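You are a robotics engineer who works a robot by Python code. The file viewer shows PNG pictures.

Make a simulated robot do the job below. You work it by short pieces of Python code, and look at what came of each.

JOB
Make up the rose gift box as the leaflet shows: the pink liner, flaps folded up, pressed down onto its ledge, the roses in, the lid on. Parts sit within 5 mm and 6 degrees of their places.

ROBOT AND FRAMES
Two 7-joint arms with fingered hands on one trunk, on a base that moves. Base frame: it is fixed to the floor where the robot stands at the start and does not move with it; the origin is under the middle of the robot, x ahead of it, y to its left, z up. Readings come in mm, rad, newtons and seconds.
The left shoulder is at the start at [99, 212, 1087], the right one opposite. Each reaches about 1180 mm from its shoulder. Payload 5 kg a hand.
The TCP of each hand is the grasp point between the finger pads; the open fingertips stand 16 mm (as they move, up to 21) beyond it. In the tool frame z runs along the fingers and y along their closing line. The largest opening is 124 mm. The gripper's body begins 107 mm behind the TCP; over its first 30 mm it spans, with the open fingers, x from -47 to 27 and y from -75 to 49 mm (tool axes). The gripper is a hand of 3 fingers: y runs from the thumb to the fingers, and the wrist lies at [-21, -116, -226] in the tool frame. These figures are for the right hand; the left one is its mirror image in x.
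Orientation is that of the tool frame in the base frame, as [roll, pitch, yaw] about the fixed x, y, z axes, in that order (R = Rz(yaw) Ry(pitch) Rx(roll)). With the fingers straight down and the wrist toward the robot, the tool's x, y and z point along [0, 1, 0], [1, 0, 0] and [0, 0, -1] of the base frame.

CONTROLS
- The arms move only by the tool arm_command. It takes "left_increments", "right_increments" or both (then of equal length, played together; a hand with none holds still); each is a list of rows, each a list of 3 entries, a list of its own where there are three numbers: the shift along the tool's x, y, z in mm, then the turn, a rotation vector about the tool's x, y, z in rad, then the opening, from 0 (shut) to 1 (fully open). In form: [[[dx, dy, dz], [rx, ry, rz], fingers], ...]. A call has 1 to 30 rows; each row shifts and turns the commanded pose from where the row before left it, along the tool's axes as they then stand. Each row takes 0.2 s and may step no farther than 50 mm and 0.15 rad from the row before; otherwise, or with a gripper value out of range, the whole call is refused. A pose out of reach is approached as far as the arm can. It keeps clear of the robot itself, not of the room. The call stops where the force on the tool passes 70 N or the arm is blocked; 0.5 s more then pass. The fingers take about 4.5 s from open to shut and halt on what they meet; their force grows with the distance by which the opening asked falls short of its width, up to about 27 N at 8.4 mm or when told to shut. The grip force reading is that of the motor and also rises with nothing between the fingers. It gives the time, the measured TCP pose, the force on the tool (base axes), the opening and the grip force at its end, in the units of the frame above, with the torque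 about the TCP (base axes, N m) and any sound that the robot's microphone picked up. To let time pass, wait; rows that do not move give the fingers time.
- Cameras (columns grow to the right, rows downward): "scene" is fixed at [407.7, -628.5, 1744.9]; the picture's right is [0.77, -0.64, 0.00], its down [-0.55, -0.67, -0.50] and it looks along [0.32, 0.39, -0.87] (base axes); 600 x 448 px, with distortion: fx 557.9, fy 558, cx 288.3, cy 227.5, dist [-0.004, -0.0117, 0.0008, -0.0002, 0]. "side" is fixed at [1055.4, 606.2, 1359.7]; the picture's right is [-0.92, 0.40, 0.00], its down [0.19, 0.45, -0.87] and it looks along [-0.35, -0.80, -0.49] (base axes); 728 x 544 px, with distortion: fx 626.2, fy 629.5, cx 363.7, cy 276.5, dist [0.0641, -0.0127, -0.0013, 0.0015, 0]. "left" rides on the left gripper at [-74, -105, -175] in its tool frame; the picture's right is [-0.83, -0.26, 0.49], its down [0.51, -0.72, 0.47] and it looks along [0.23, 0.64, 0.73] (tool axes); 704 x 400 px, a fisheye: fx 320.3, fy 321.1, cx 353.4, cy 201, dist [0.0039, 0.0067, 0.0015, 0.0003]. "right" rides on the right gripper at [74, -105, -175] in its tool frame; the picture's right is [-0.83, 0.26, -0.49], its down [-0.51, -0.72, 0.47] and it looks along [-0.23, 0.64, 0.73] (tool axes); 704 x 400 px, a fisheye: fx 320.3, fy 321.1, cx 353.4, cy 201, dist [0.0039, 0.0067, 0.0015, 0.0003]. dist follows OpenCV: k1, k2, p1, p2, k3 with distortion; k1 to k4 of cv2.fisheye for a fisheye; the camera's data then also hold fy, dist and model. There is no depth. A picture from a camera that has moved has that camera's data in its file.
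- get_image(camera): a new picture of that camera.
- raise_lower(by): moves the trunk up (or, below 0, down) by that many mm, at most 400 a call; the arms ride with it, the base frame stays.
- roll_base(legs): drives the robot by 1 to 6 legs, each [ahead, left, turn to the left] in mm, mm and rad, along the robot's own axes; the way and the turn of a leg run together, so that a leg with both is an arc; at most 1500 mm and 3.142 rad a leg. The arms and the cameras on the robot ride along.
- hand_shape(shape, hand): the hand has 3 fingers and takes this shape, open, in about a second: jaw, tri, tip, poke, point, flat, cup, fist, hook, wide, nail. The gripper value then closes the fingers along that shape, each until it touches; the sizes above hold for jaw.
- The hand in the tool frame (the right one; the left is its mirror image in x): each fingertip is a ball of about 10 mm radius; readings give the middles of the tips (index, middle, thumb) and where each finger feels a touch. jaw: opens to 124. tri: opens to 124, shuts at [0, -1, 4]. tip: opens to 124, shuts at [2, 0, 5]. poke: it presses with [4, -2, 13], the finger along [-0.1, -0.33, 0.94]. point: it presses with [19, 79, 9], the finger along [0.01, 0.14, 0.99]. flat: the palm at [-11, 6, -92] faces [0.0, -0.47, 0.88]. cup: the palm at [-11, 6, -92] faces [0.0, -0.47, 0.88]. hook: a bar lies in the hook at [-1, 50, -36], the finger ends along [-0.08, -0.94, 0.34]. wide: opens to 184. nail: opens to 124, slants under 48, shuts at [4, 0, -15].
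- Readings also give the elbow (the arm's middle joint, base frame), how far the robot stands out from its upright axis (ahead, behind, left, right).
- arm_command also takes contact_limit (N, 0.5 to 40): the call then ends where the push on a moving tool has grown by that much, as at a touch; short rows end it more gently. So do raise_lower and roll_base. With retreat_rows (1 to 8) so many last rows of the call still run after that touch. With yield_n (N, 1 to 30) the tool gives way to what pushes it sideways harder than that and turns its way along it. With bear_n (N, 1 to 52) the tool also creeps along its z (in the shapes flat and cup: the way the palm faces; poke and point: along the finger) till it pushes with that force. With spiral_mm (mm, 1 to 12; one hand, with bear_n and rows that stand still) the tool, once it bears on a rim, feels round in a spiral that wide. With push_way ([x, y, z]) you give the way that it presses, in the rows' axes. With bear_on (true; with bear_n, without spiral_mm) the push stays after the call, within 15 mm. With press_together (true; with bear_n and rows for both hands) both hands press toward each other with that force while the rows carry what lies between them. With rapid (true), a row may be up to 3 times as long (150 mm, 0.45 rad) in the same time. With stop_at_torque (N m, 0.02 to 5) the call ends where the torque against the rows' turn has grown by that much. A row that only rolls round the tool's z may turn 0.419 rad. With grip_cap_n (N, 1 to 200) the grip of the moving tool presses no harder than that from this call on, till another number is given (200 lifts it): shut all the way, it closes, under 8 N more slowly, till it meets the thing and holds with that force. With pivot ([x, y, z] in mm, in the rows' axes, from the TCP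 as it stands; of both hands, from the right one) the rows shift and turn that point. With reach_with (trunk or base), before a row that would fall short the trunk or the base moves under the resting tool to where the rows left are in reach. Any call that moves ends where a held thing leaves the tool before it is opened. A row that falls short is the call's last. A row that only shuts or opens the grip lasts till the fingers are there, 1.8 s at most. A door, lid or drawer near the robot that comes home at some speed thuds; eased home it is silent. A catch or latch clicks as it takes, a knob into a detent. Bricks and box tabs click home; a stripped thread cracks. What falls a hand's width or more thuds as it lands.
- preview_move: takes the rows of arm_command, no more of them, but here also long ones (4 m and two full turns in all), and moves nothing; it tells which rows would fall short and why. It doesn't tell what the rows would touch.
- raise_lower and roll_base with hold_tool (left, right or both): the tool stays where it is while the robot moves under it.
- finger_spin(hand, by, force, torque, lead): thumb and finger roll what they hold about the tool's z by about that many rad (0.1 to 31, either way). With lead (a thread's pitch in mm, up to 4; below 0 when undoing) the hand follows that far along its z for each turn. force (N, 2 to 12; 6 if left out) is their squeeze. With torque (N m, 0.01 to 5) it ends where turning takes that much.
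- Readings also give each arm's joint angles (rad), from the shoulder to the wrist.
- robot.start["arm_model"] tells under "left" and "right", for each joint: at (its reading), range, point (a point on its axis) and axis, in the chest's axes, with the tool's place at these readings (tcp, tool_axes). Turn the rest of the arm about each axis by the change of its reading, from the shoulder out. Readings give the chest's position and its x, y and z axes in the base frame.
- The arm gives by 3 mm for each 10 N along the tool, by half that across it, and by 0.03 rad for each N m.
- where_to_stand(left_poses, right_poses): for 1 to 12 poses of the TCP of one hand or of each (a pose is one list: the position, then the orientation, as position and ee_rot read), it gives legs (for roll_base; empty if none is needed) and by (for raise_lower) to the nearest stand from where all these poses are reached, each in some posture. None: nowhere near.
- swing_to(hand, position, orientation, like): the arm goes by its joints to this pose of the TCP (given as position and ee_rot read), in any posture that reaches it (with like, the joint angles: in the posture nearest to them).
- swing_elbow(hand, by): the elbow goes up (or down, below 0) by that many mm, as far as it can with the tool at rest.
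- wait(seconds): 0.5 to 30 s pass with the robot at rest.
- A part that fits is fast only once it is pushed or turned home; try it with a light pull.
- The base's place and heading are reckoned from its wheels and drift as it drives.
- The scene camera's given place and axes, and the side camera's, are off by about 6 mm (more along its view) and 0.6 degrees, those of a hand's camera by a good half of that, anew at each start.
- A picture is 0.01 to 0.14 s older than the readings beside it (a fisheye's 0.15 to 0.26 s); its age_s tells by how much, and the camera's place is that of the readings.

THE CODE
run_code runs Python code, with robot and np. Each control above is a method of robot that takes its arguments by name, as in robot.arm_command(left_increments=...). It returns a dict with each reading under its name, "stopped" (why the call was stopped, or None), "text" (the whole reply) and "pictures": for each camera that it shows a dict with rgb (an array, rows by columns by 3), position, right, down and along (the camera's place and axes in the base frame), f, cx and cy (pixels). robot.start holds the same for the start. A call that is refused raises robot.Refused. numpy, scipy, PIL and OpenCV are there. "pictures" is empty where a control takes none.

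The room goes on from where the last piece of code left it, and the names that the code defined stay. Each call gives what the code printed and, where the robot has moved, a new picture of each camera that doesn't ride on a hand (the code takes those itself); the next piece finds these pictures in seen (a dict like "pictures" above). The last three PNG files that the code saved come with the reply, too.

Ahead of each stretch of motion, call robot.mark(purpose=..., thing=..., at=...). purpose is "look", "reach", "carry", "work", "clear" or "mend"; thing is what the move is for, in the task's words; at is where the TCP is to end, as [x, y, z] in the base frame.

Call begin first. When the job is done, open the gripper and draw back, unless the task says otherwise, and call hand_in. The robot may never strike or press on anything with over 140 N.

Request:
begin()

```text
The code runs in /workdir/runs/start0.
clock: 0.0
left_position: [657.3, 48.7, 1073.9]
left_ee_rot: [-3.142, -0.002, 1.571]
left_force: [0.6, -0.6, -0.3]
left_moment: [-0.01, 0.01, 0.05]
left_opening: 123.8
left_grasp_force: 0.0
left_shape: jaw
left_fingertips: [[-9.5, 70.5, 3.4], [16.0, 72.3, 5.0], [0.5, -72.3, 2.0]]
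left_joint angles: [2.098, 0.567, -0.93, 2.126, 1.098, -2.011, 1.244]
left_elbow: [520.6, 446.1, 1064.1]
right_position: [484.8, -526.2, 1101.2]
right_ee_rot: [3.141, -0.001, 1.572]
right_force: [-0.6, -0.5, 0.0]
right_moment: [0.04, -0.02, -0.01]
right_opening: 123.5
right_grasp_force: 0.0
right_shape: jaw
right_fingertips: [[8.6, 71.2, 3.9], [-15.7, 72.7, 4.8], [-0.1, -72.3, 1.8]]
right_joint angles: [0.548, 1.312, 0.934, 2.173, 1.517, -1.833, 0.403]
right_elbow: [112.8, -684.4, 989.9]
trunk travel left (down, up): [-276.0, 288.0]
robot x, y, heading: [-0.6, 2.2, -0.0]
stands out: [753.0, 297.0, 536.0, 764.0]
chest position: [82.8, -1.1, 1098.4]
chest axes: [[0.8077, 0.0, -0.5896], [0.0, 1.0, 0.0], [0.5896, 0.0, 0.8077]]
at 0 s; pictures: scene, side
```

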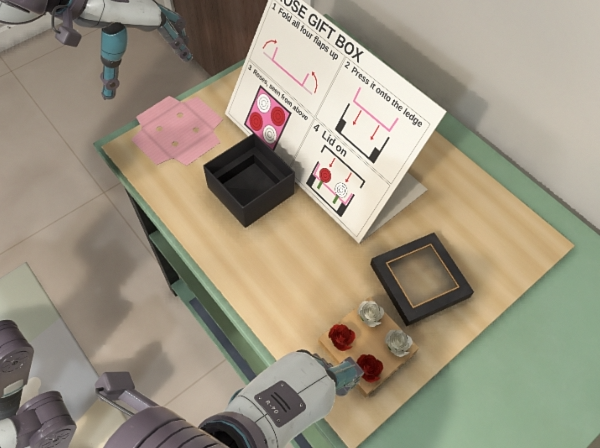

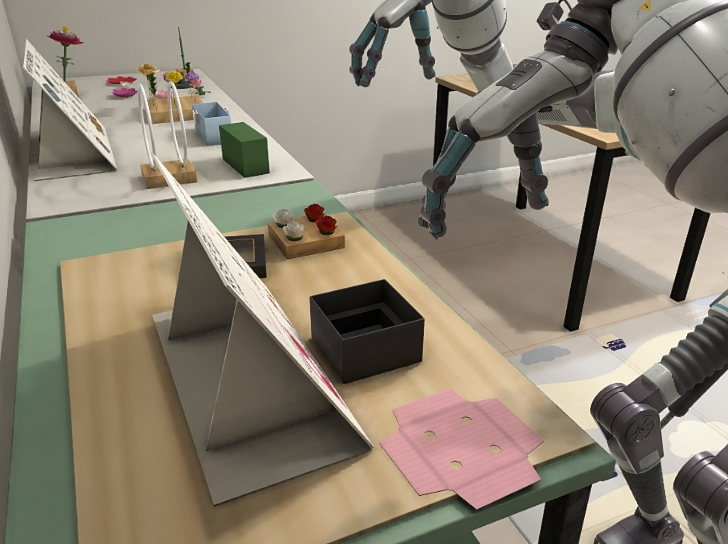

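```python
from PIL import Image
import cv2, json
print(robot.start.keys())
P={}
for c in ['scene','side','left','right']:
    r=robot.get_image(camera=c)
    P[c]=r['pictures'][c]
    print(c,{k:v for k,v in P[c].items() if k!='rgb'})
def crop(p,box,s,name):
    im=Image.fromarray(p['rgb']).crop(box); im=im.resize((int(im.width*s),int(im.height*s)),Image.LANCZOS); im.save(name)
crop(P['scene'],(210,0,460,250),4,'a.png')
crop(P['left'],(0,0,704,400),2,'b.png')
crop(P['right'],(0,0,704,400),2,'c.png')
print(robot.start['arm_model'])
```

```text
dict_keys(['stopped', 'text', 'clock', 'left_position', 'left_ee_rot', 'left_force', 'left_moment', 'left_opening', 'left_grasp_force', 'left_shape', 'left_fingertips', 'left_joint angles', 'left_elbow', 'right_position', 'right_ee_rot', 'right_force', 'right_moment', 'right_opening', 'right_grasp_force', 'right_shape', 'right_fingertips', 'right_joint angles', 'right_elbow', 'trunk travel left (down, up)', 'robot x, y, heading', 'stands out', 'chest position', 'chest axes', 'pictures', 'arm_model'])
scene {'position': array([ 407.7, -628.5, 1744.9]), 'right': array([ 0.7692, -0.639 ,  0.    ]), 'down': array([-0.553 , -0.6658, -0.5009]), 'along': array([ 0.3201,  0.3853, -0.8655]), 'f': 557.9, 'cx': 288.3, 'cy': 227.5, 'fy': 558.0, 'dist': array([-0.004 , -0.0117,  0.0008, -0.0002,  0.    ]), 'model': 'radial', 'age_s': 0.139}
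side {'position': array([1055.4,  606.2, 1359.7]), 'right': array([-0.917 ,  0.3989,  0.    ]), 'down': array([ 0.1941,  0.4463, -0.8736]), 'along': array([-0.3485, -0.8011, -0.4867]), 'f': 626.2, 'cx': 363.7, 'cy': 276.5, 'fy': 629.5, 'dist': array([ 0.0641, -0.0127, -0.0013,  0.0015,  0.    ]), 'model': 'radial', 'age_s': 0.136}
left {'position': array([ 551.4,  -25.2, 1249.4]), 'right': array([-0.2606, -0.8309, -0.4916]), 'down': array([-0.7217,  0.5059, -0.4724]), 'along': array([ 0.6412,  0.2317, -0.7315]), 'f': 320.3, 'cx': 353.4, 'cy': 201.0, 'fy': 321.1, 'dist': array([0.0039, 0.0067, 0.0015, 0.0003]), 'model': 'fisheye', 'age_s': 0.218}
right {'position': array([ 381.4, -453.6, 1275.7]), 'right': array([ 0.2625, -0.8301,  0.492 ]), 'down': array([-0.7207, -0.5077, -0.4721]), 'along': array([ 0.6416, -0.2306, -0.7315]), 'f': 320.3, 'cx': 353.4, 'cy': 201.0, 'fy': 321.1, 'dist': array([0.0039, 0.0067, 0.0015, 0.0003]), 'model': 'fisheye', 'age_s': 0.23}
{'left': {'at': [2.09771, 0.56758, -0.92991, 2.12494, 1.09711, -2.0101, 1.24477], 'range': [[-1.15192, 2.96706], [-0.40143, 2.56563], [-2.56563, 2.56563], [0.03491, 2.51327], [-2.86234, 2.86234], [-2.00713, 2.00713], [-3.00197, 3.00197]], 'point': [[20.0, 127.9, 0.0], [20.0, 211.7, 0.0], [124.6, 288.9, 60.9], [371.3, 444.6, 229.2], [349.3, 327.1, 312.6], [252.5, 69.5, 432.9], [305.1, 69.5, 416.9]], 'axis': [[0.0, -1.0, 0.0], [-0.5029, 0.0, 0.8644], [-0.7289, -0.5375, -0.4241], [0.6809, -0.5041, -0.5313], [0.3225, 0.8577, -0.4005], [-0.2746, -0.3202, -0.9067], [-0.957, -0.0006, 0.29]], 'slides': [False, False, False, False, False, False, False], 'tcp': [479.0, 48.3, 319.0], 'tool_axes': [[-0.0005, 1.0, 0.0004], [0.8076, 0.0002, 0.5898], [0.5898, 0.0006, -0.8076]]}, 'right': {'at': [0.54856, 1.31284, 0.93323, 2.17224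, 1.51634, -1.83347, 0.40247], 'range': [[-1.15192, 2.96706], [-0.40143, 2.56563], [-2.56563, 2.56563], [0.03491, 2.51327], [-2.86234, 2.86234], [-2.00713, 2.00713], [-3.00197, 3.00197]], 'point': [[20.0, -128.0, 0.0], [20.0, -211.7, 0.0], [39.1, -350.5, -31.3], [87.3, -681.7, -69.2], [94.7, -661.0, 74.9], [97.6, -547.5, 352.9], [150.2, -547.5, 337.0]], 'axis': [[0.0, -1.0, 0.0], [-0.8533, 0.0, -0.5214], [0.133, -0.9669, -0.2177], [-0.9858, -0.1519, 0.0721], [0.0095, 0.378, 0.9257], [0.114, -0.9202, 0.3746], [0.9569, 0.0004, -0.2904]], 'slides': [False, False, False, False, False, False, False], 'tcp': [324.0, -526.1, 239.0], 'tool_axes': [[-0.0003, 1.0, 0.0002], [0.8078, 0.0001, 0.5894], [0.5894, 0.0003, -0.8078]]}}
at 0 s; pictures: a.png, b.png, c.png
```

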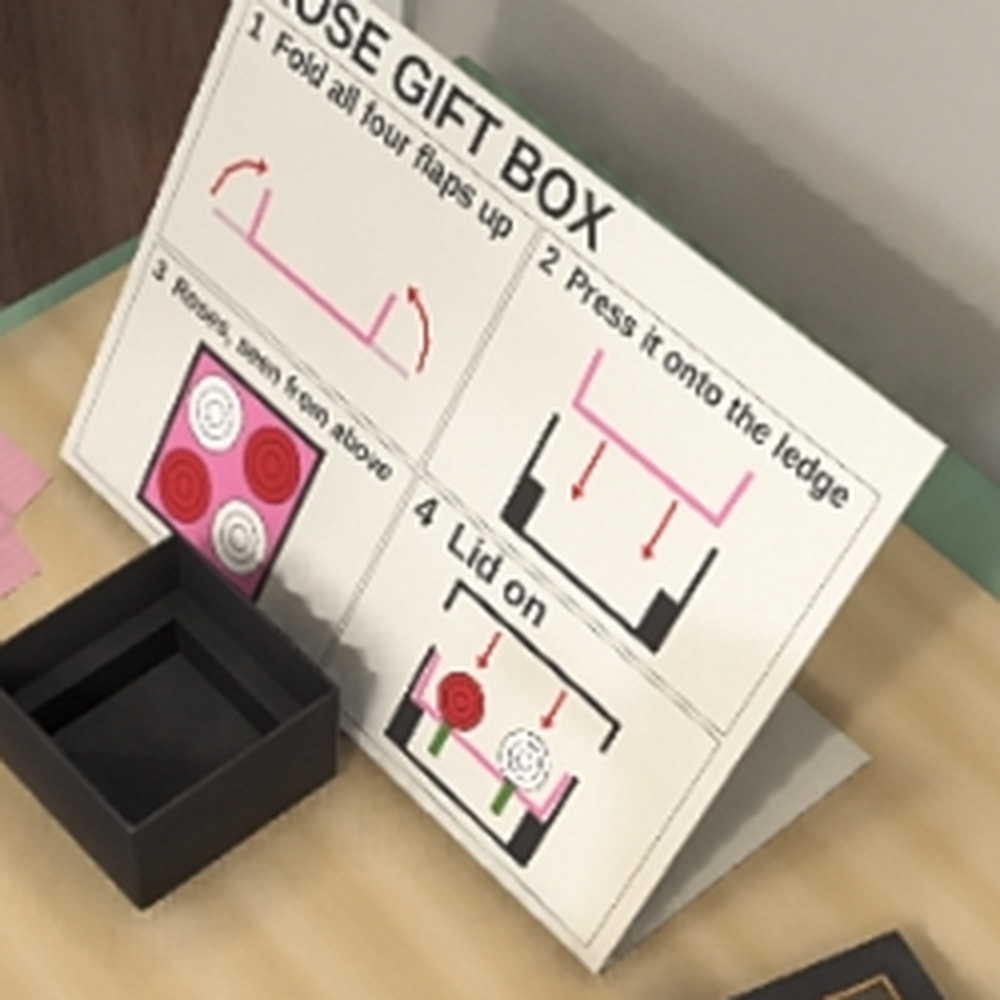

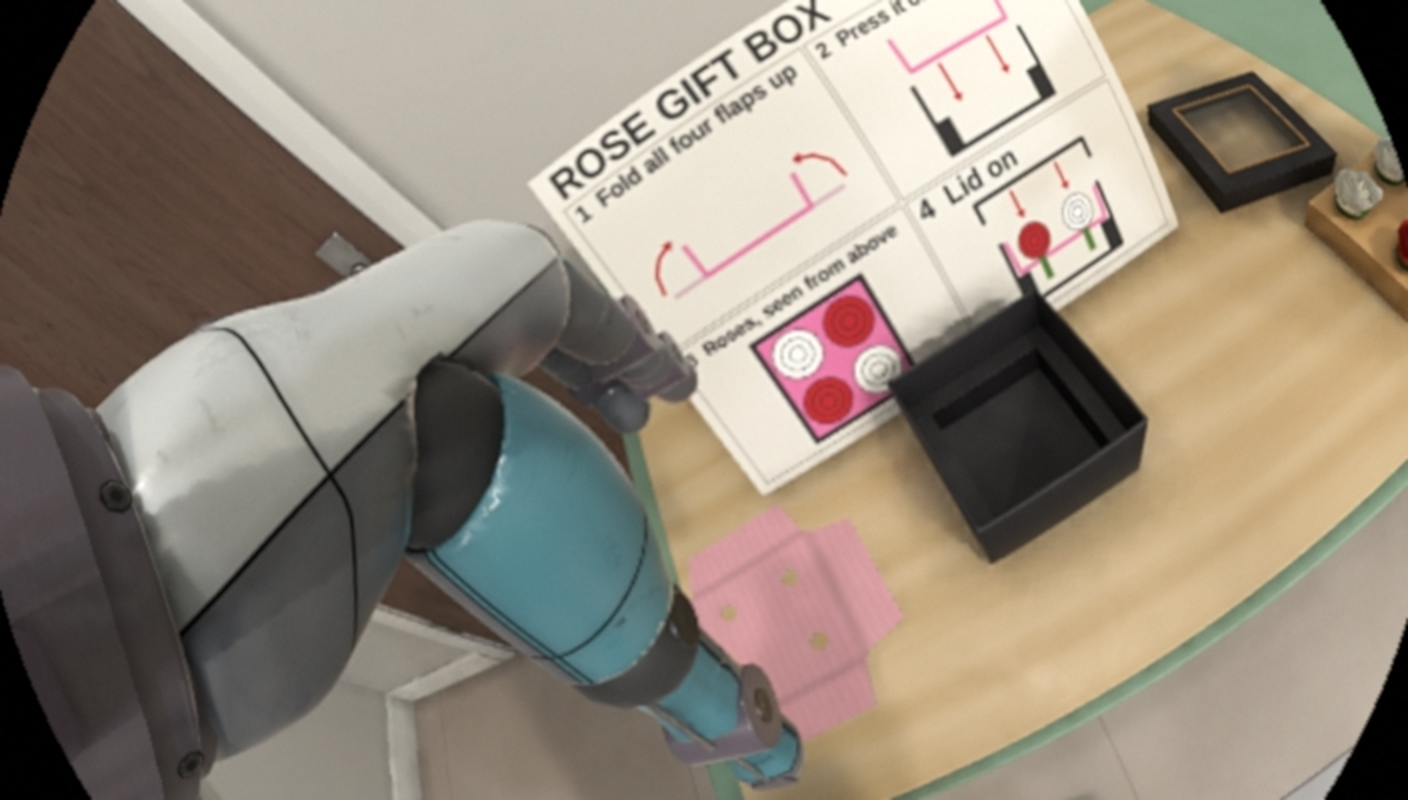

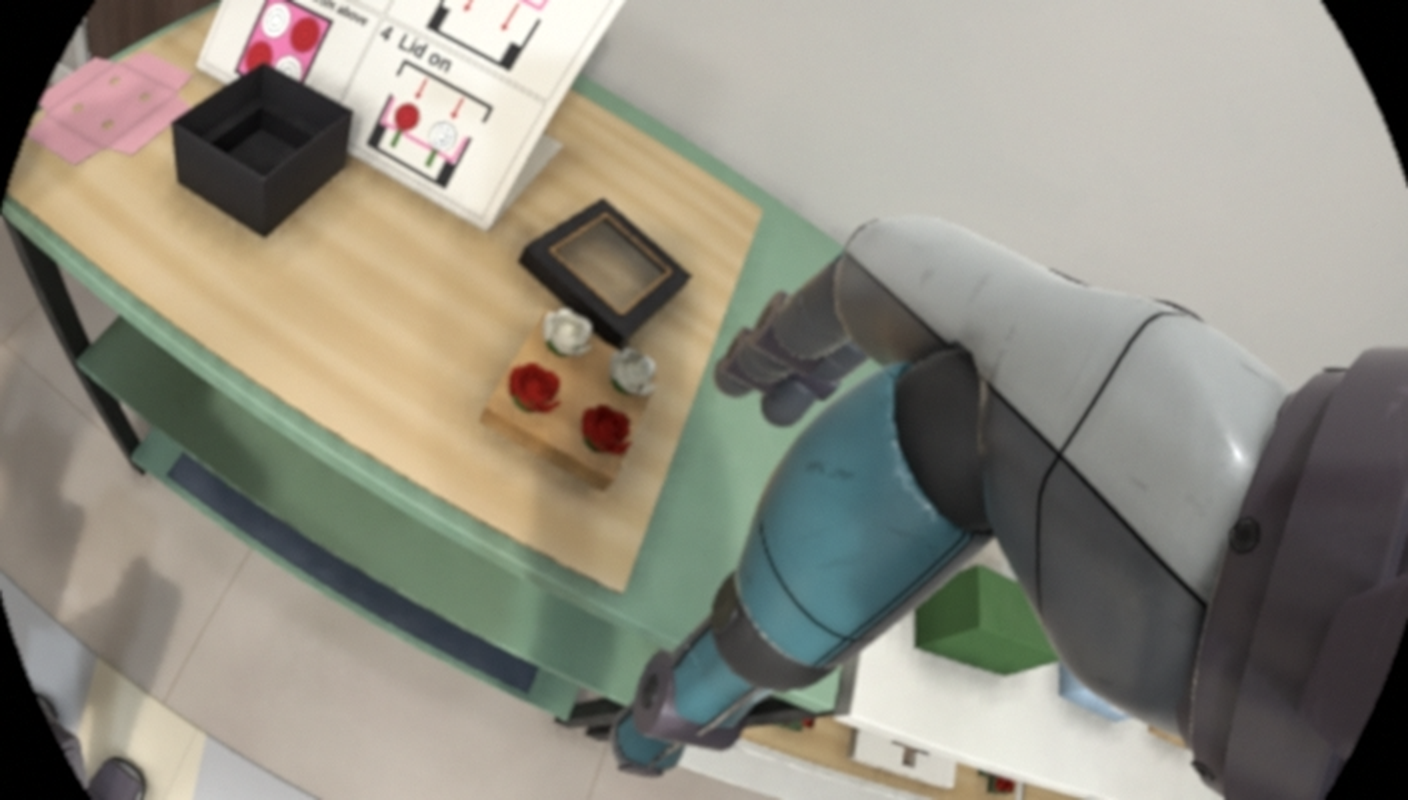

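```python
def cropg(p,box,s,name,step=10,gain=1.0,gamma=1.0,grid=True):
    from PIL import ImageDraw
    a=p['rgb'] if isinstance(p,dict) else p
    a=np.clip(((a/255.0)**gamma)*gain*255,0,255).astype(np.uint8)
    im=Image.fromarray(a).crop(box); im=im.resize((int(im.width*s),int(im.height*s)),Image.BICUBIC)
    d=ImageDraw.Draw(im)
    for x in range((box[0]+step-1)//step*step,box[2],step):
        X=(x-box[0]+0.5)*s
        d.line([(X,0),(X,8)],fill=(0,0,255)); d.text((X+2,8),str(x),fill=(0,0,255))
        for y in range((box[1]+step-1)//step*step,box[3],step):
            Y=(y-box[1]+0.5)*s
            if grid: d.ellipse([X-1,Y-1,X+1,Y+1],fill=(0,255,255))
    for y in range((box[1]+step-1)//step*step,box[3],step):
        Y=(y-box[1]+0.5)*s
        d.line([(0,Y),(8,Y)],fill=(0,0,255)); d.text((10,Y-4),str(y),fill=(0,0,255))
    im.save(name)
def avg(c,n=6):
    ps=[robot.get_image(camera=c)['pictures'][c] for i in range(n)]
    p=dict(ps[-1]); p['rgb']=np.mean([q['rgb'].astype(float) for q in ps],0).round().astype(np.uint8); return p
P={c:avg(c) for c in ['scene','side','left','right']}
cropg(P['side'],(370,375,570,525),6,'a.png')
cropg(P['scene'],(120,85,240,175),10,'b.png')
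cropg(P['side'],(295,270,440,395),8,'c.png',gamma=0.6)
```

```text
at 0 s; pictures: a.png, b.png, c.png
```

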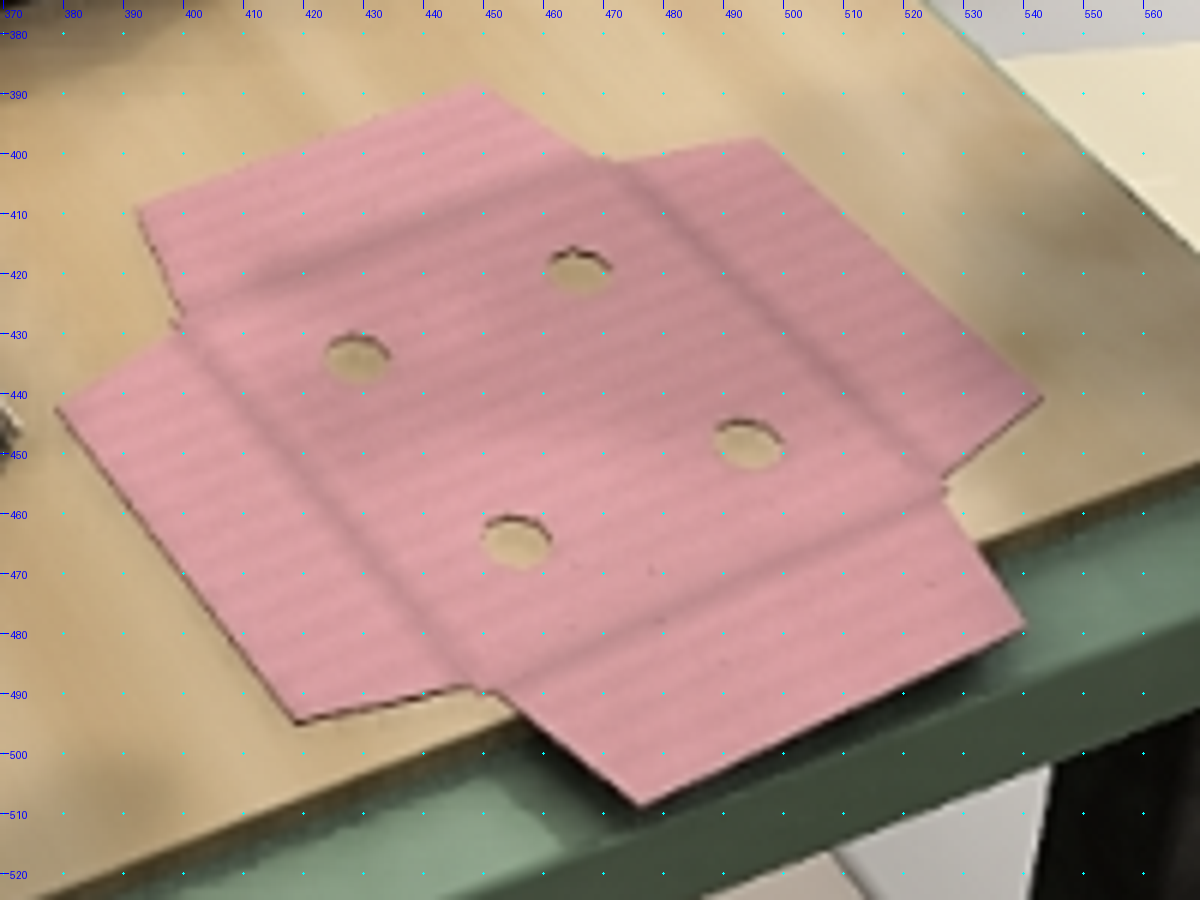

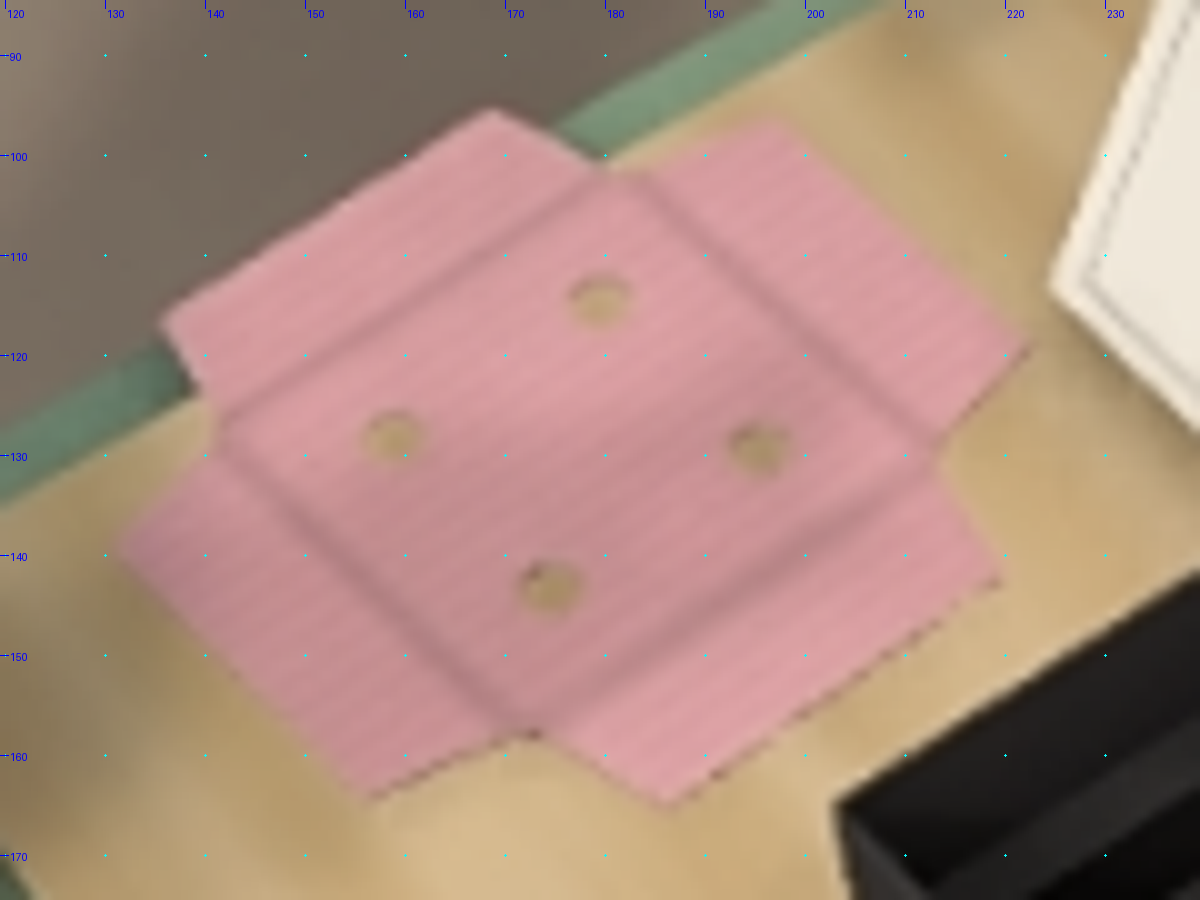

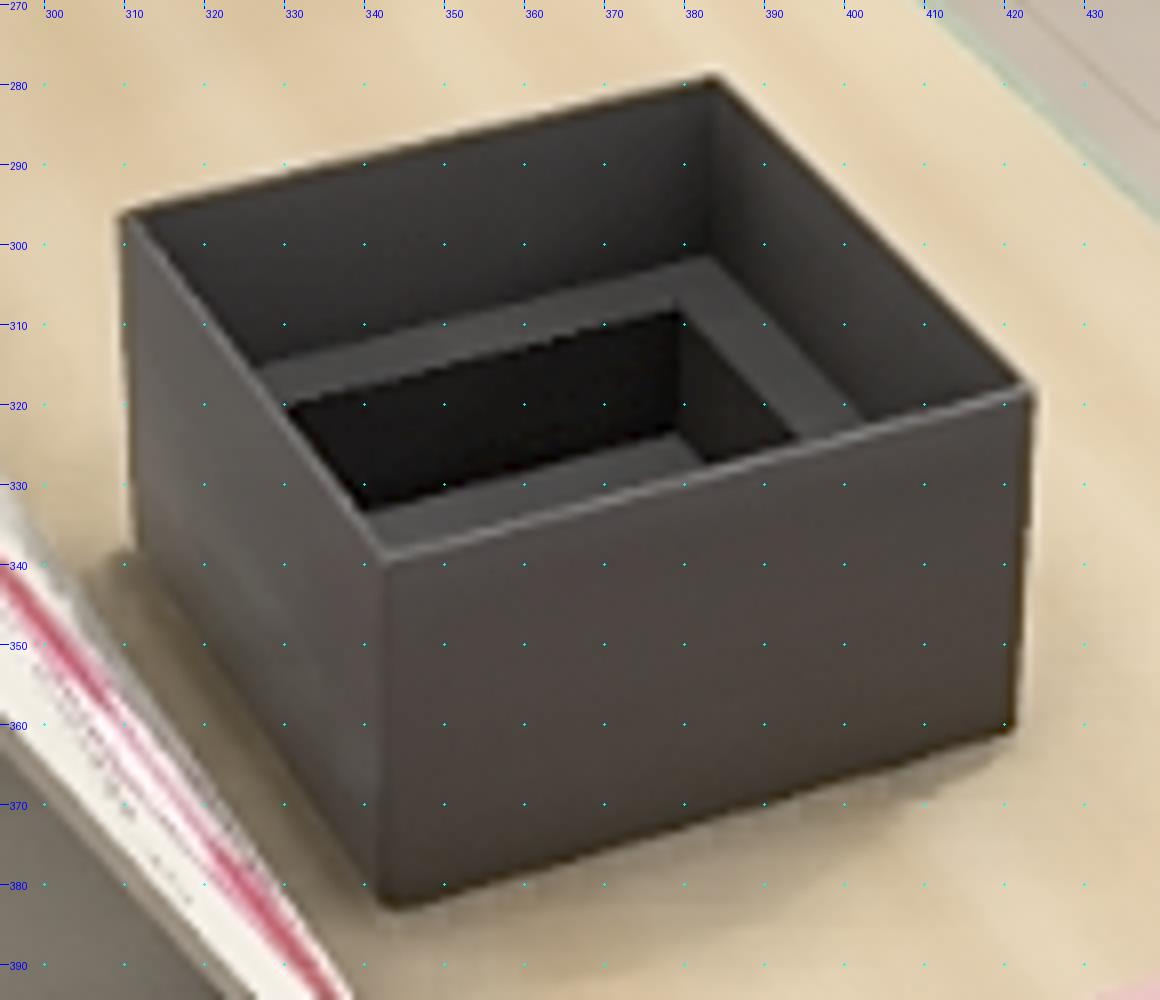

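```python
cropg(P['scene'],(195,125,305,235),9,'a.png',gamma=0.6)
cropg(P['scene'],(310,220,490,410),6,'b.png',gamma=0.7)
cropg(P['side'],(210,190,370,290),8,'c.png',gamma=0.7)
```

```text
at 0 s; pictures: a.png, b.png, c.png
```

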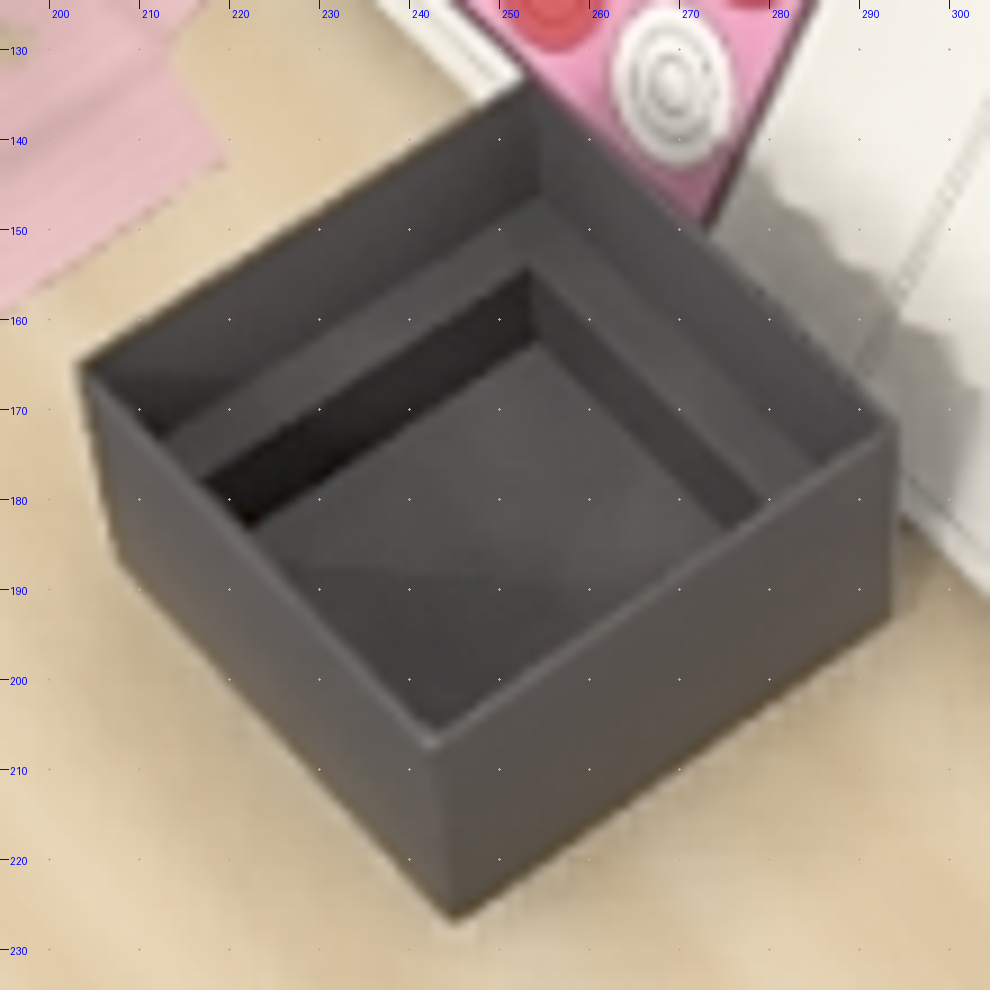

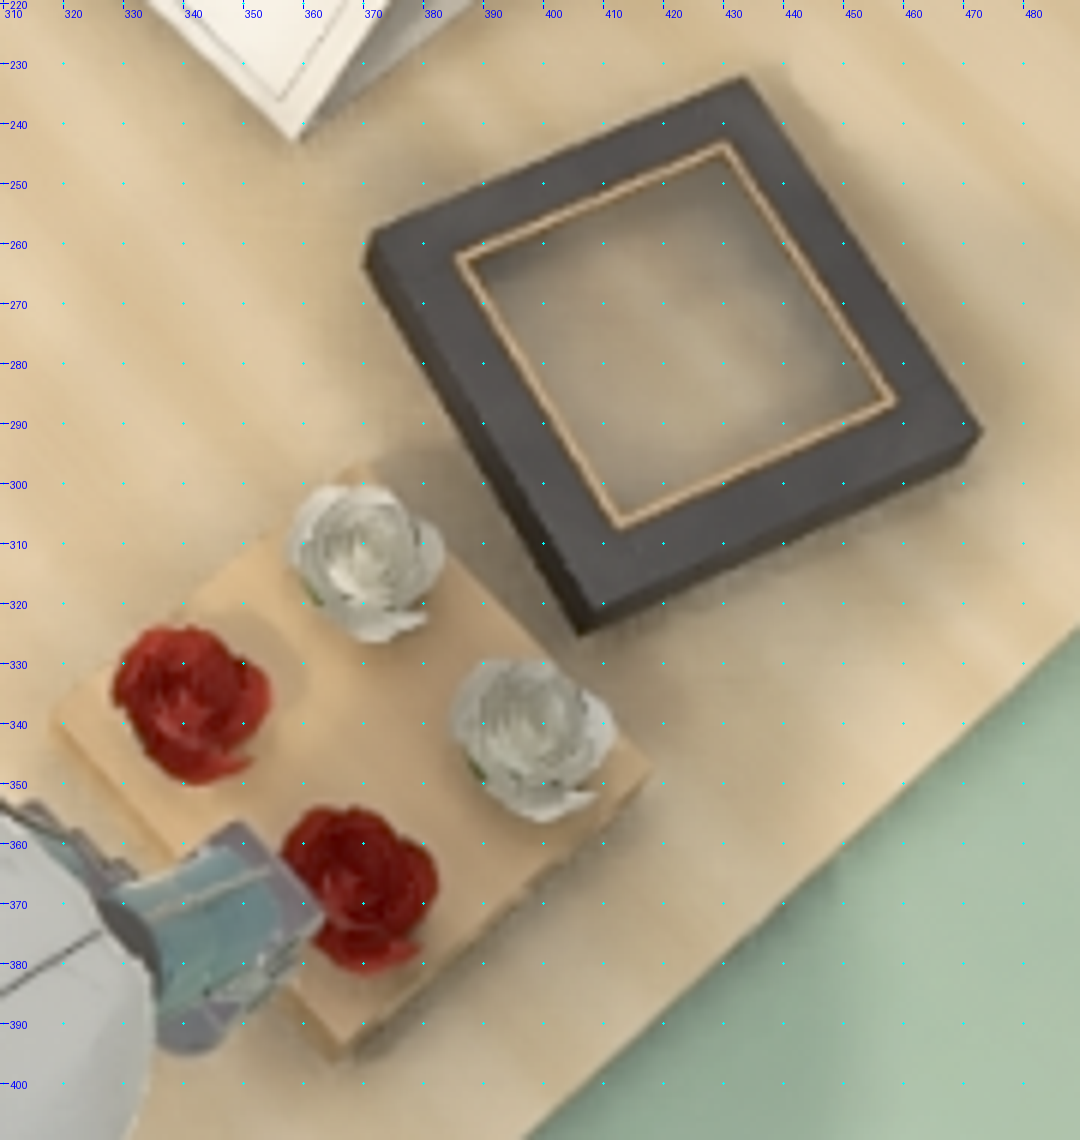

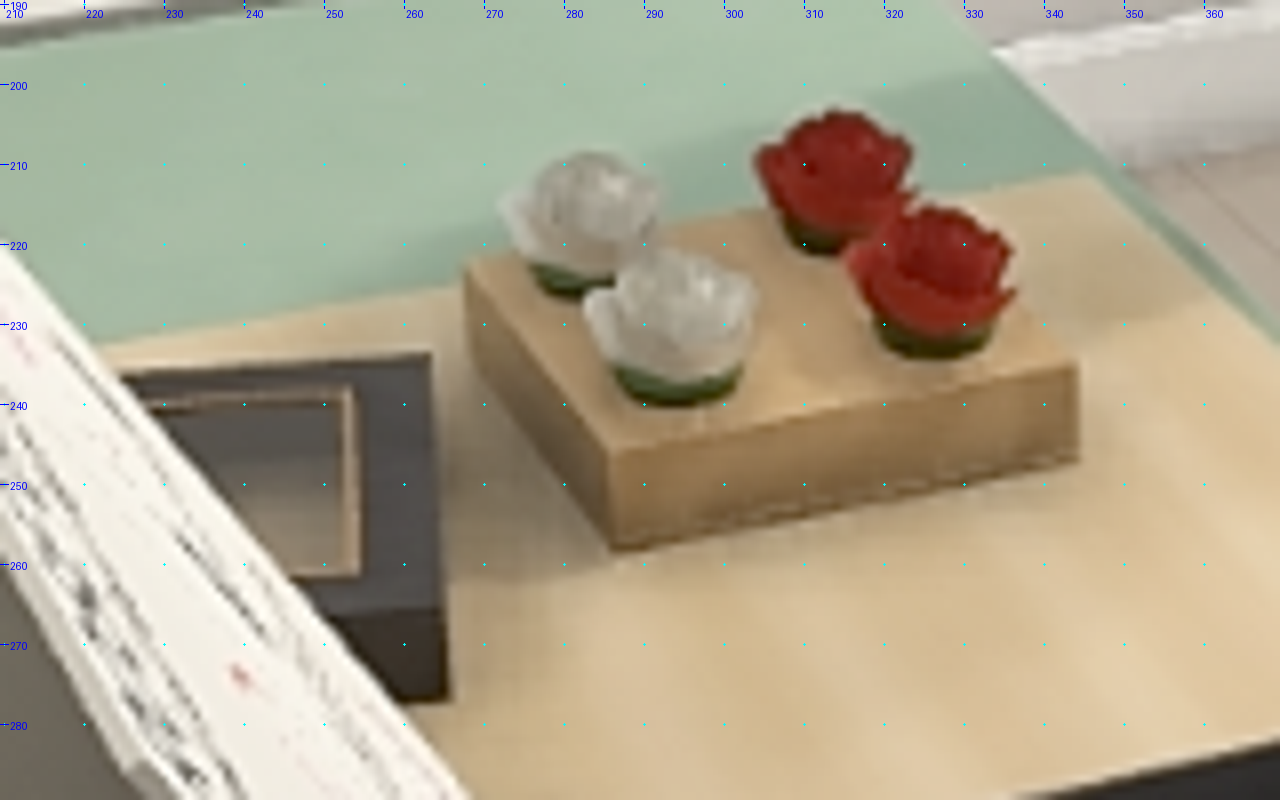

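```python
cropg(P['left'],(330,130,590,390),4.5,'a.png',gamma=0.7)
cropg(P['right'],(0,10,190,130),7,'b.png',gamma=0.7)
cropg(P['right'],(225,85,395,305),5,'c.png',gamma=0.7)
```

```text
at 0 s; pictures: a.png, b.png, c.png
```

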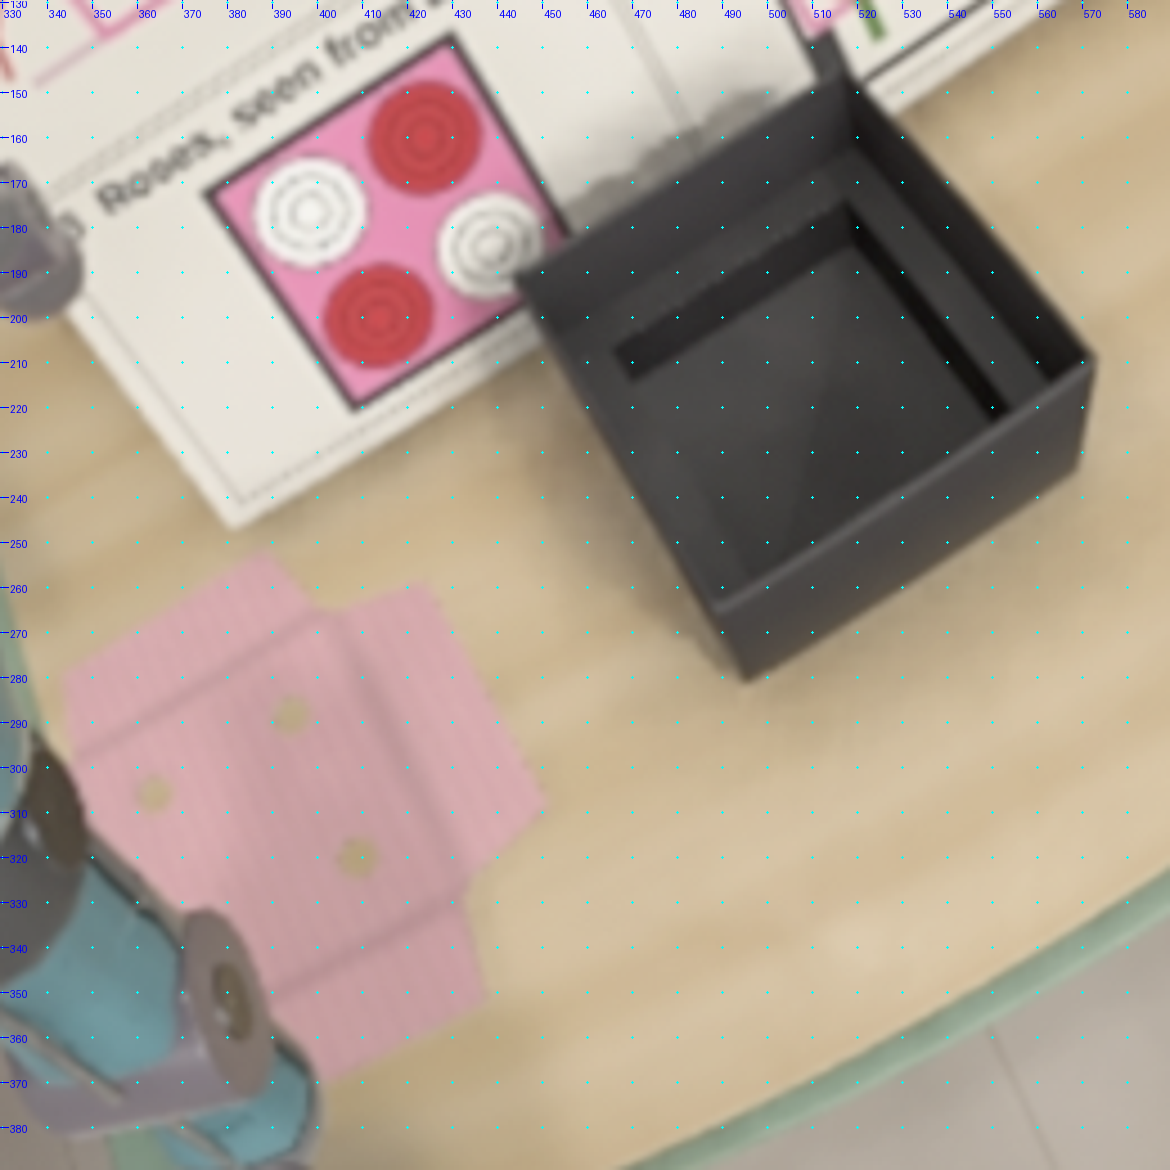

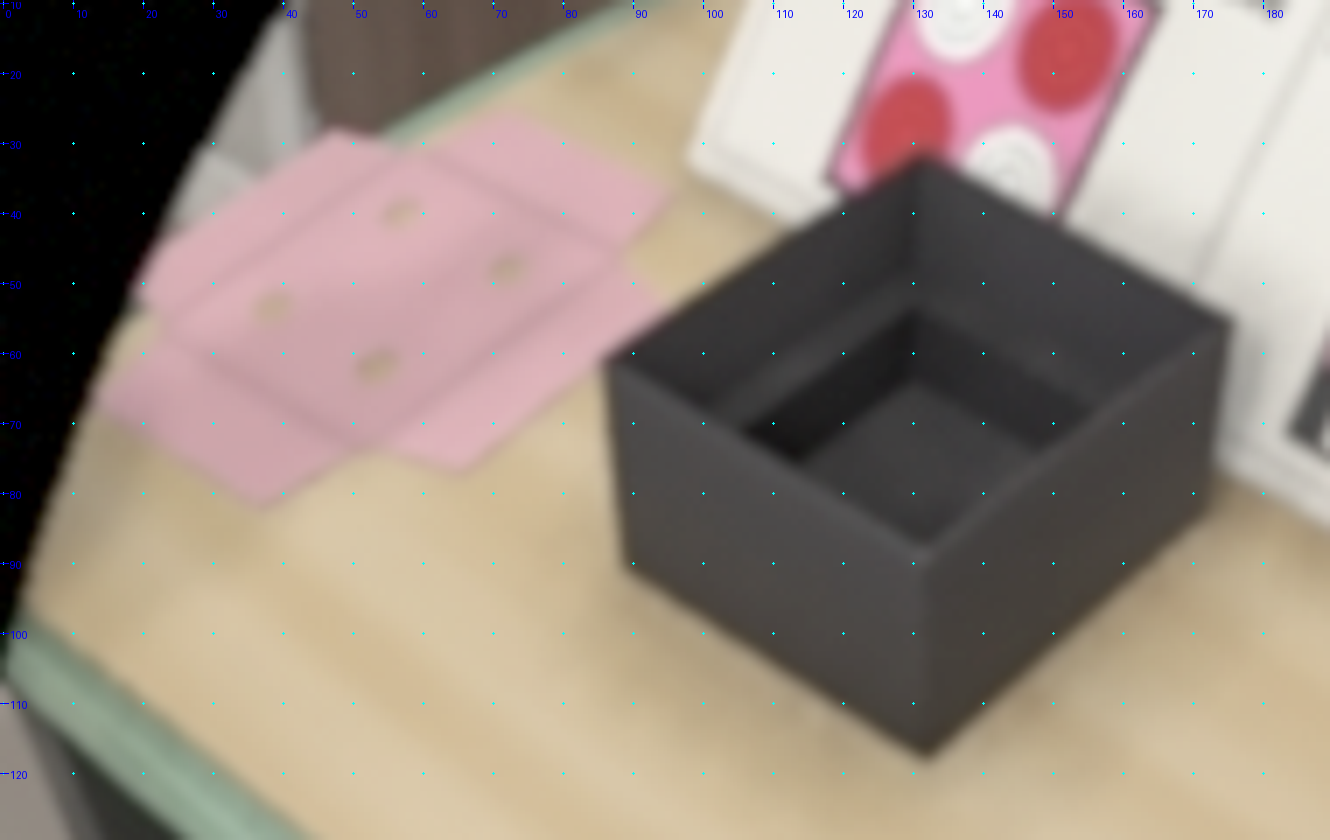

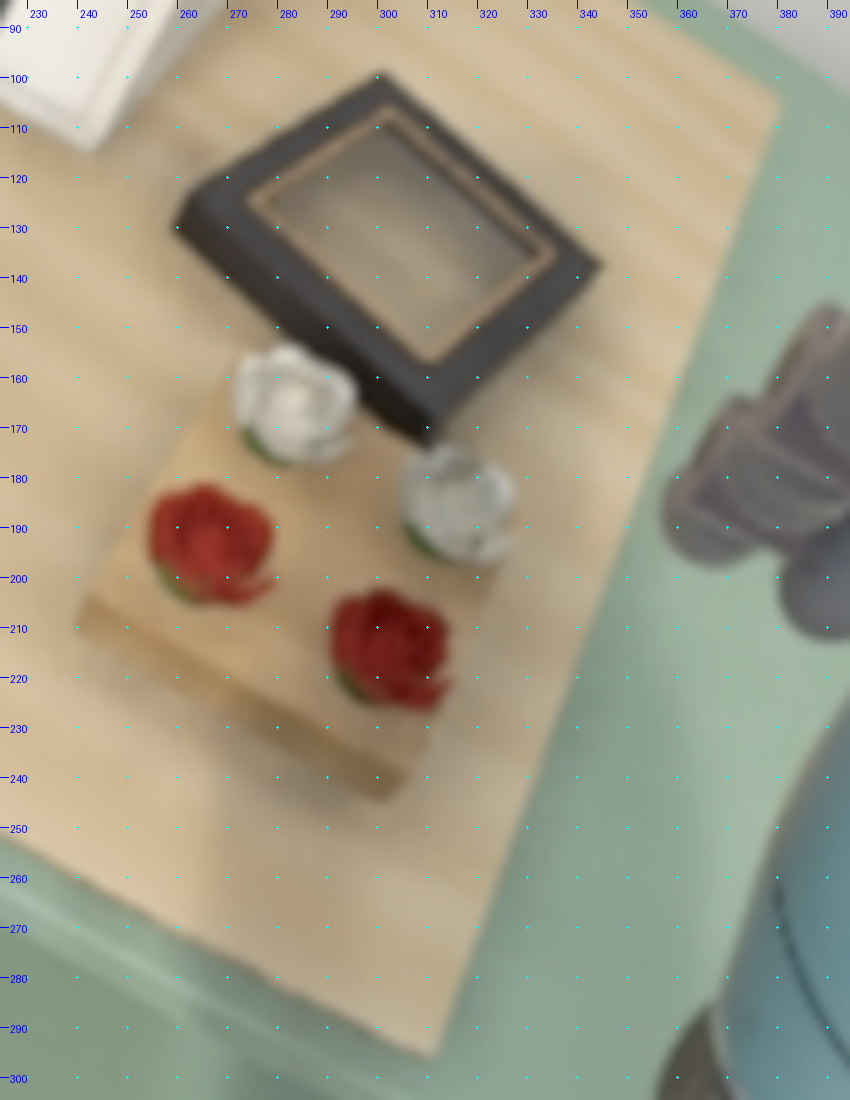

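```python
from scipy.spatial.transform import Rotation as Rot
from scipy.optimize import least_squares
np.set_printoptions(precision=2,suppress=True,linewidth=150)
def camR(p):
    M=np.array([p['right'],p['down'],p['along']],float); U,_,V=np.linalg.svd(M); return U@V
def projc(p,Xc):
    Xc=np.atleast_2d(Xc); d=p['dist']
    if p['model']=='fisheye':
        r=np.hypot(Xc[:,0],Xc[:,1])+1e-12; th=np.arctan2(r,Xc[:,2])
        td=th*(1+d[0]*th**2+d[1]*th**4+d[2]*th**6+d[3]*th**8)
        x=Xc[:,0]/r*td; y=Xc[:,1]/r*td
    else:
        a=Xc[:,0]/Xc[:,2]; b=Xc[:,1]/Xc[:,2]; r2=a*a+b*b
        k=1+d[0]*r2+d[1]*r2**2+d[4]*r2**3
        x=a*k+2*d[2]*a*b+d[3]*(r2+2*a*a); y=b*k+d[2]*(r2+2*b*b)+2*d[3]*a*b
    return np.stack([p['f']*x+p['cx'],p['fy']*y+p['cy']],1)
def campose(p,c):
    R0=camR(p); 
    return Rot.from_rotvec(c[3:]).as_matrix()@R0, np.array(p['position'])+R0.T@c[:3]
def proj(p,X,c):
    R,t=campose(p,c); return projc(p,(np.atleast_2d(X)-t)@R.T)
def ray(p,uv,c):
    K=np.array([[p['f'],0,p['cx']],[0,p['fy'],p['cy']],[0,0,1]]); pts=np.array([[uv]],float)
    n=(cv2.fisheye.undistortPoints(pts,K,np.array(p['dist'])) if p['model']=='fisheye' else cv2.undistortPoints(pts,K,np.array(p['dist'])))[0,0]
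    R,t=campose(p,c); v=R.T@np.array([n[0],n[1],1]); return t,v/np.linalg.norm(v)
def onz(p,uv,c,z):
    t,v=ray(p,uv,c); return t+v*(z-t[2])/v[2]
def tri(rs):
    A=np.zeros((3,3));b=np.zeros(3)
    for t,v in rs:
        M=np.eye(3)-np.outer(v,v);A+=M;b+=M@t
    return np.linalg.solve(A,b)
obs={}
def add(cam,o,s,**k):
    for n,(X,Y) in k.items(): obs.setdefault(n,{})[cam]=(o[0]+X/s-0.5,o[1]+Y/s-0.5)
add('side',(370,375),6,hNR=(579,272),hFR=(357,358),hNL=(748,444),hFL=(517,542),fRN=(478,82),fRF=(135,207),fNR=(762,137),fNL=(1044,397),fLN=(1027,625),fLF=(640,807),fFR=(55,408),fFL=(297,722))
add('scene',(120,85),10,hFL=(600,299),hNL=(394,438),hFR=(759,447),hNR=(551,587),fLF=(492,106),fLN=(158,321),fFL=(772,114),fFR=(1031,347),fRF=(1001,580),fRN=(668,808),fNR=(368,800),fNL=(112,548),leafBL=(1047,287))
add('left',(330,130),4.5,hFR=(292,716),hFL=(154,794),hNR=(357,858),fFR=(265,549),fFL=(61,677),fRF=(424,581),fRN=(550,805),fNR=(487,997),btFL=(513,277),btFR=(848,75),btNR=(1098,357),btNL=(716,612),bbNL=(746,684),bbNR=(1077,470),leafBL=(232,530))
add('right',(0,10),7,hFL=(401,212),hNL=(273,307),hFR=(508,268),hNR=(377,367),fLF=(335,127),fFL=(515,110),fFR=(676,193),fRN=(462,475),fNR=(263,511),btFL=(925,150),btFR=(1234,320),btNR=(925,555),btNL=(604,360),bbNL=(625,570),bbNR=(927,763),bbFR=(1210,512),leafBL=(686,162))
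add('scene',(195,125),9,btNL=(76,365),btFL=(532,74),btFR=(897,424),btNR=(432,748),bbNL=(117,562),bbNR=(455,924),bbFR=(892,617),ledFL=(528,266))
add('side',(295,270),8,btFR=(118,213),btNR=(716,73),btNL=(1036,385),btFL=(386,562),bbNL=(1015,730))
add('left',(330,130),4.5,ledFL=(612,350)); add('right',(0,10),7,ledFL=(915,308))
add('scene',(310,220),6,ltNL=(372,233),ltFL=(745,75),ltFR=(984,431),ltNR=(592,610),lbNR=(580,636),lbNL=(362,264),gNL=(458,259),gFL=(724,145),gFR=(895,401),gNR=(621,527),ktNL=(50,715),ktFL=(358,460),ktFR=(652,768),ktNR=(340,1045),leafBR=(294,143))
add('right',(225,85),5,ltNL=(190,192),ltFL=(382,69),ltFR=(605,264),ltNR=(433,418),lbNL=(170,230),lbNR=(425,448),gNL=(250,201),gFL=(390,110),gFR=(555,254),gNR=(431,361),ktNL=(90,595),ktNR=(408,775),kbNL=(76,630),brdNR=(435,1058),brdFR=(782,100),leafBR=(93,154))
add('side',(210,190),8,ltNR=(432,353),ltNL=(446,607),lbNL=(450,702),gNR=(349,390),gNL=(354,572),ktNL=(1077,362),ktFL=(612,450),ktFR=(465,265),kbNL=(1079,460),brdNR=(1090,172))
add('side',(0,0),1,brdFR=(61.5,261.5)); add('scene',(0,0),1,brdFR=(575,245.5))
cams=['scene','side','left','right']; Z6=np.zeros(6)
names=[n for n in obs if len(obs[n])>1]
X0=np.array([tri([ray(P[c],uv,Z6) for c,uv in obs[n].items()]) for n in names])
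def res(x):
    C=x[:24].reshape(4,6); X=x[25:].reshape(-1,3); zt=x[24]; r=[]
    for i,c in enumerate(cams):
        idx=[j for j,n in enumerate(names) if c in obs[n]]
        r+=list(((proj(P[c],X[idx],C[i])-np.array([obs[names[j]][c] for j in idx]))/0.4).ravel())
        s=1 if i<2 else 0.55
        r+=list(C[i][:3]/(np.array([3.5,3.5,6])*s))+list(C[i][3:]/(0.006*s))
    for j,n in enumerate(names):
        if n[0] in 'hf': r.append((X[j,2]-zt-1)/0.5)
        if n[:2] in('bb','lb','kb','br'): r.append((X[j,2]-zt)/0.7)
    return np.array(r)
sol=least_squares(res,np.r_[np.zeros(24),800,X0.ravel()],loss='soft_l1',x_scale='jac')
CC={c:sol.x[6*i:6*i+6] for i,c in enumerate(cams)}; XX=dict(zip(names,sol.x[25:].reshape(-1,3)))
print(sol.x[24],np.sqrt(np.mean(sol.fun**2)))
for c in cams: print(c,CC[c][:3],np.degrees(CC[c][3:]))
for n in sorted(names): print(n,XX[n],len(obs[n]))
```

```text
811.5218163062945 0.6465899822595904
scene [ 0.9  -0.86  2.73] [0.18 0.34 0.79]
side [0.9  0.65 5.22] [-0.18 -0.28 -0.19]
left [-0.67  0.27  2.88] [-0.05  0.11 -0.03]
right [ 1.06  0.4  -2.96] [ 0.03  0.05 -0.19]
bbFR [ 805.46 -156.64  811.72] 2
bbNL [679.62 -36.27 811.26] 4
bbNR [ 681.88 -158.93  811.8 ] 3
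brdFR [1145.81 -581.36  811.34] 3
brdNR [ 569.77 -588.76  811.24] 2
btFL [802.62 -33.58 883.98] 4
btFR [ 804.46 -156.87  883.75] 4
btNL [679.51 -36.22 884.54] 4
btNR [ 682.14 -159.49  884.92] 4
fFL [799.32 178.33 812.5 ] 4
fFR [805.84  88.35 812.32] 4
fLF [752.55 219.56 812.8 ] 3
fLN [662.46 212.26 812.47] 2
fNL [621.67 165.02 812.4 ] 2
fNR [628.17  74.96 812.28] 4
fRF [764.48  40.98 812.38] 3
fRN [675.17  34.09 812.36] 4
gFL [ 920.11 -413.57  836.76] 2
gFR [ 896.47 -505.56  837.85] 2
gNL [ 829.7  -390.17  835.81] 3
gNR [ 806.23 -482.49  836.22] 3
hFL [739.76 157.03 812.74] 4
hFR [743.43 100.85 812.69] 4
hNL [683.95 152.68 812.53] 3
hNR [687.93  97.06 812.59] 4
kbNL [ 641.69 -422.6   811.72] 2
ktFL [ 760.09 -420.08  839.21] 2
ktFR [ 761.22 -538.54  837.93] 2
ktNL [ 640.93 -422.31  837.98] 3
ktNR [ 642.61 -539.64  836.7 ] 2
lbNL [ 816.47 -367.    811.63] 3
lbNR [ 784.48 -495.53  811.88] 2
leafBL [816.51  96.2  816.27] 3
leafBR [ 827.5  -323.02  814.4 ] 2
ledFL [786.64 -49.85 844.21] 3
ltFL [ 944.8  -399.61  834.04] 2
ltFR [ 911.51 -527.76  835.06] 2
ltNL [ 815.65 -367.77  835.44] 3
ltNR [ 782.09 -494.56  836.02] 3
at 0 s; pictures: none, as the robot has not moved
```

```python
cropg(P['side'],(400,420,630,544),6,'a.png',gamma=0.7)
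cropg(P['scene'],(85,50,260,190),7,'b.png',gamma=0.7)
cropg(P['left'],(290,180,420,400),5,'c.png',gamma=0.7)
```

```text
at 0 s; pictures: a.png, b.png, c.png
```

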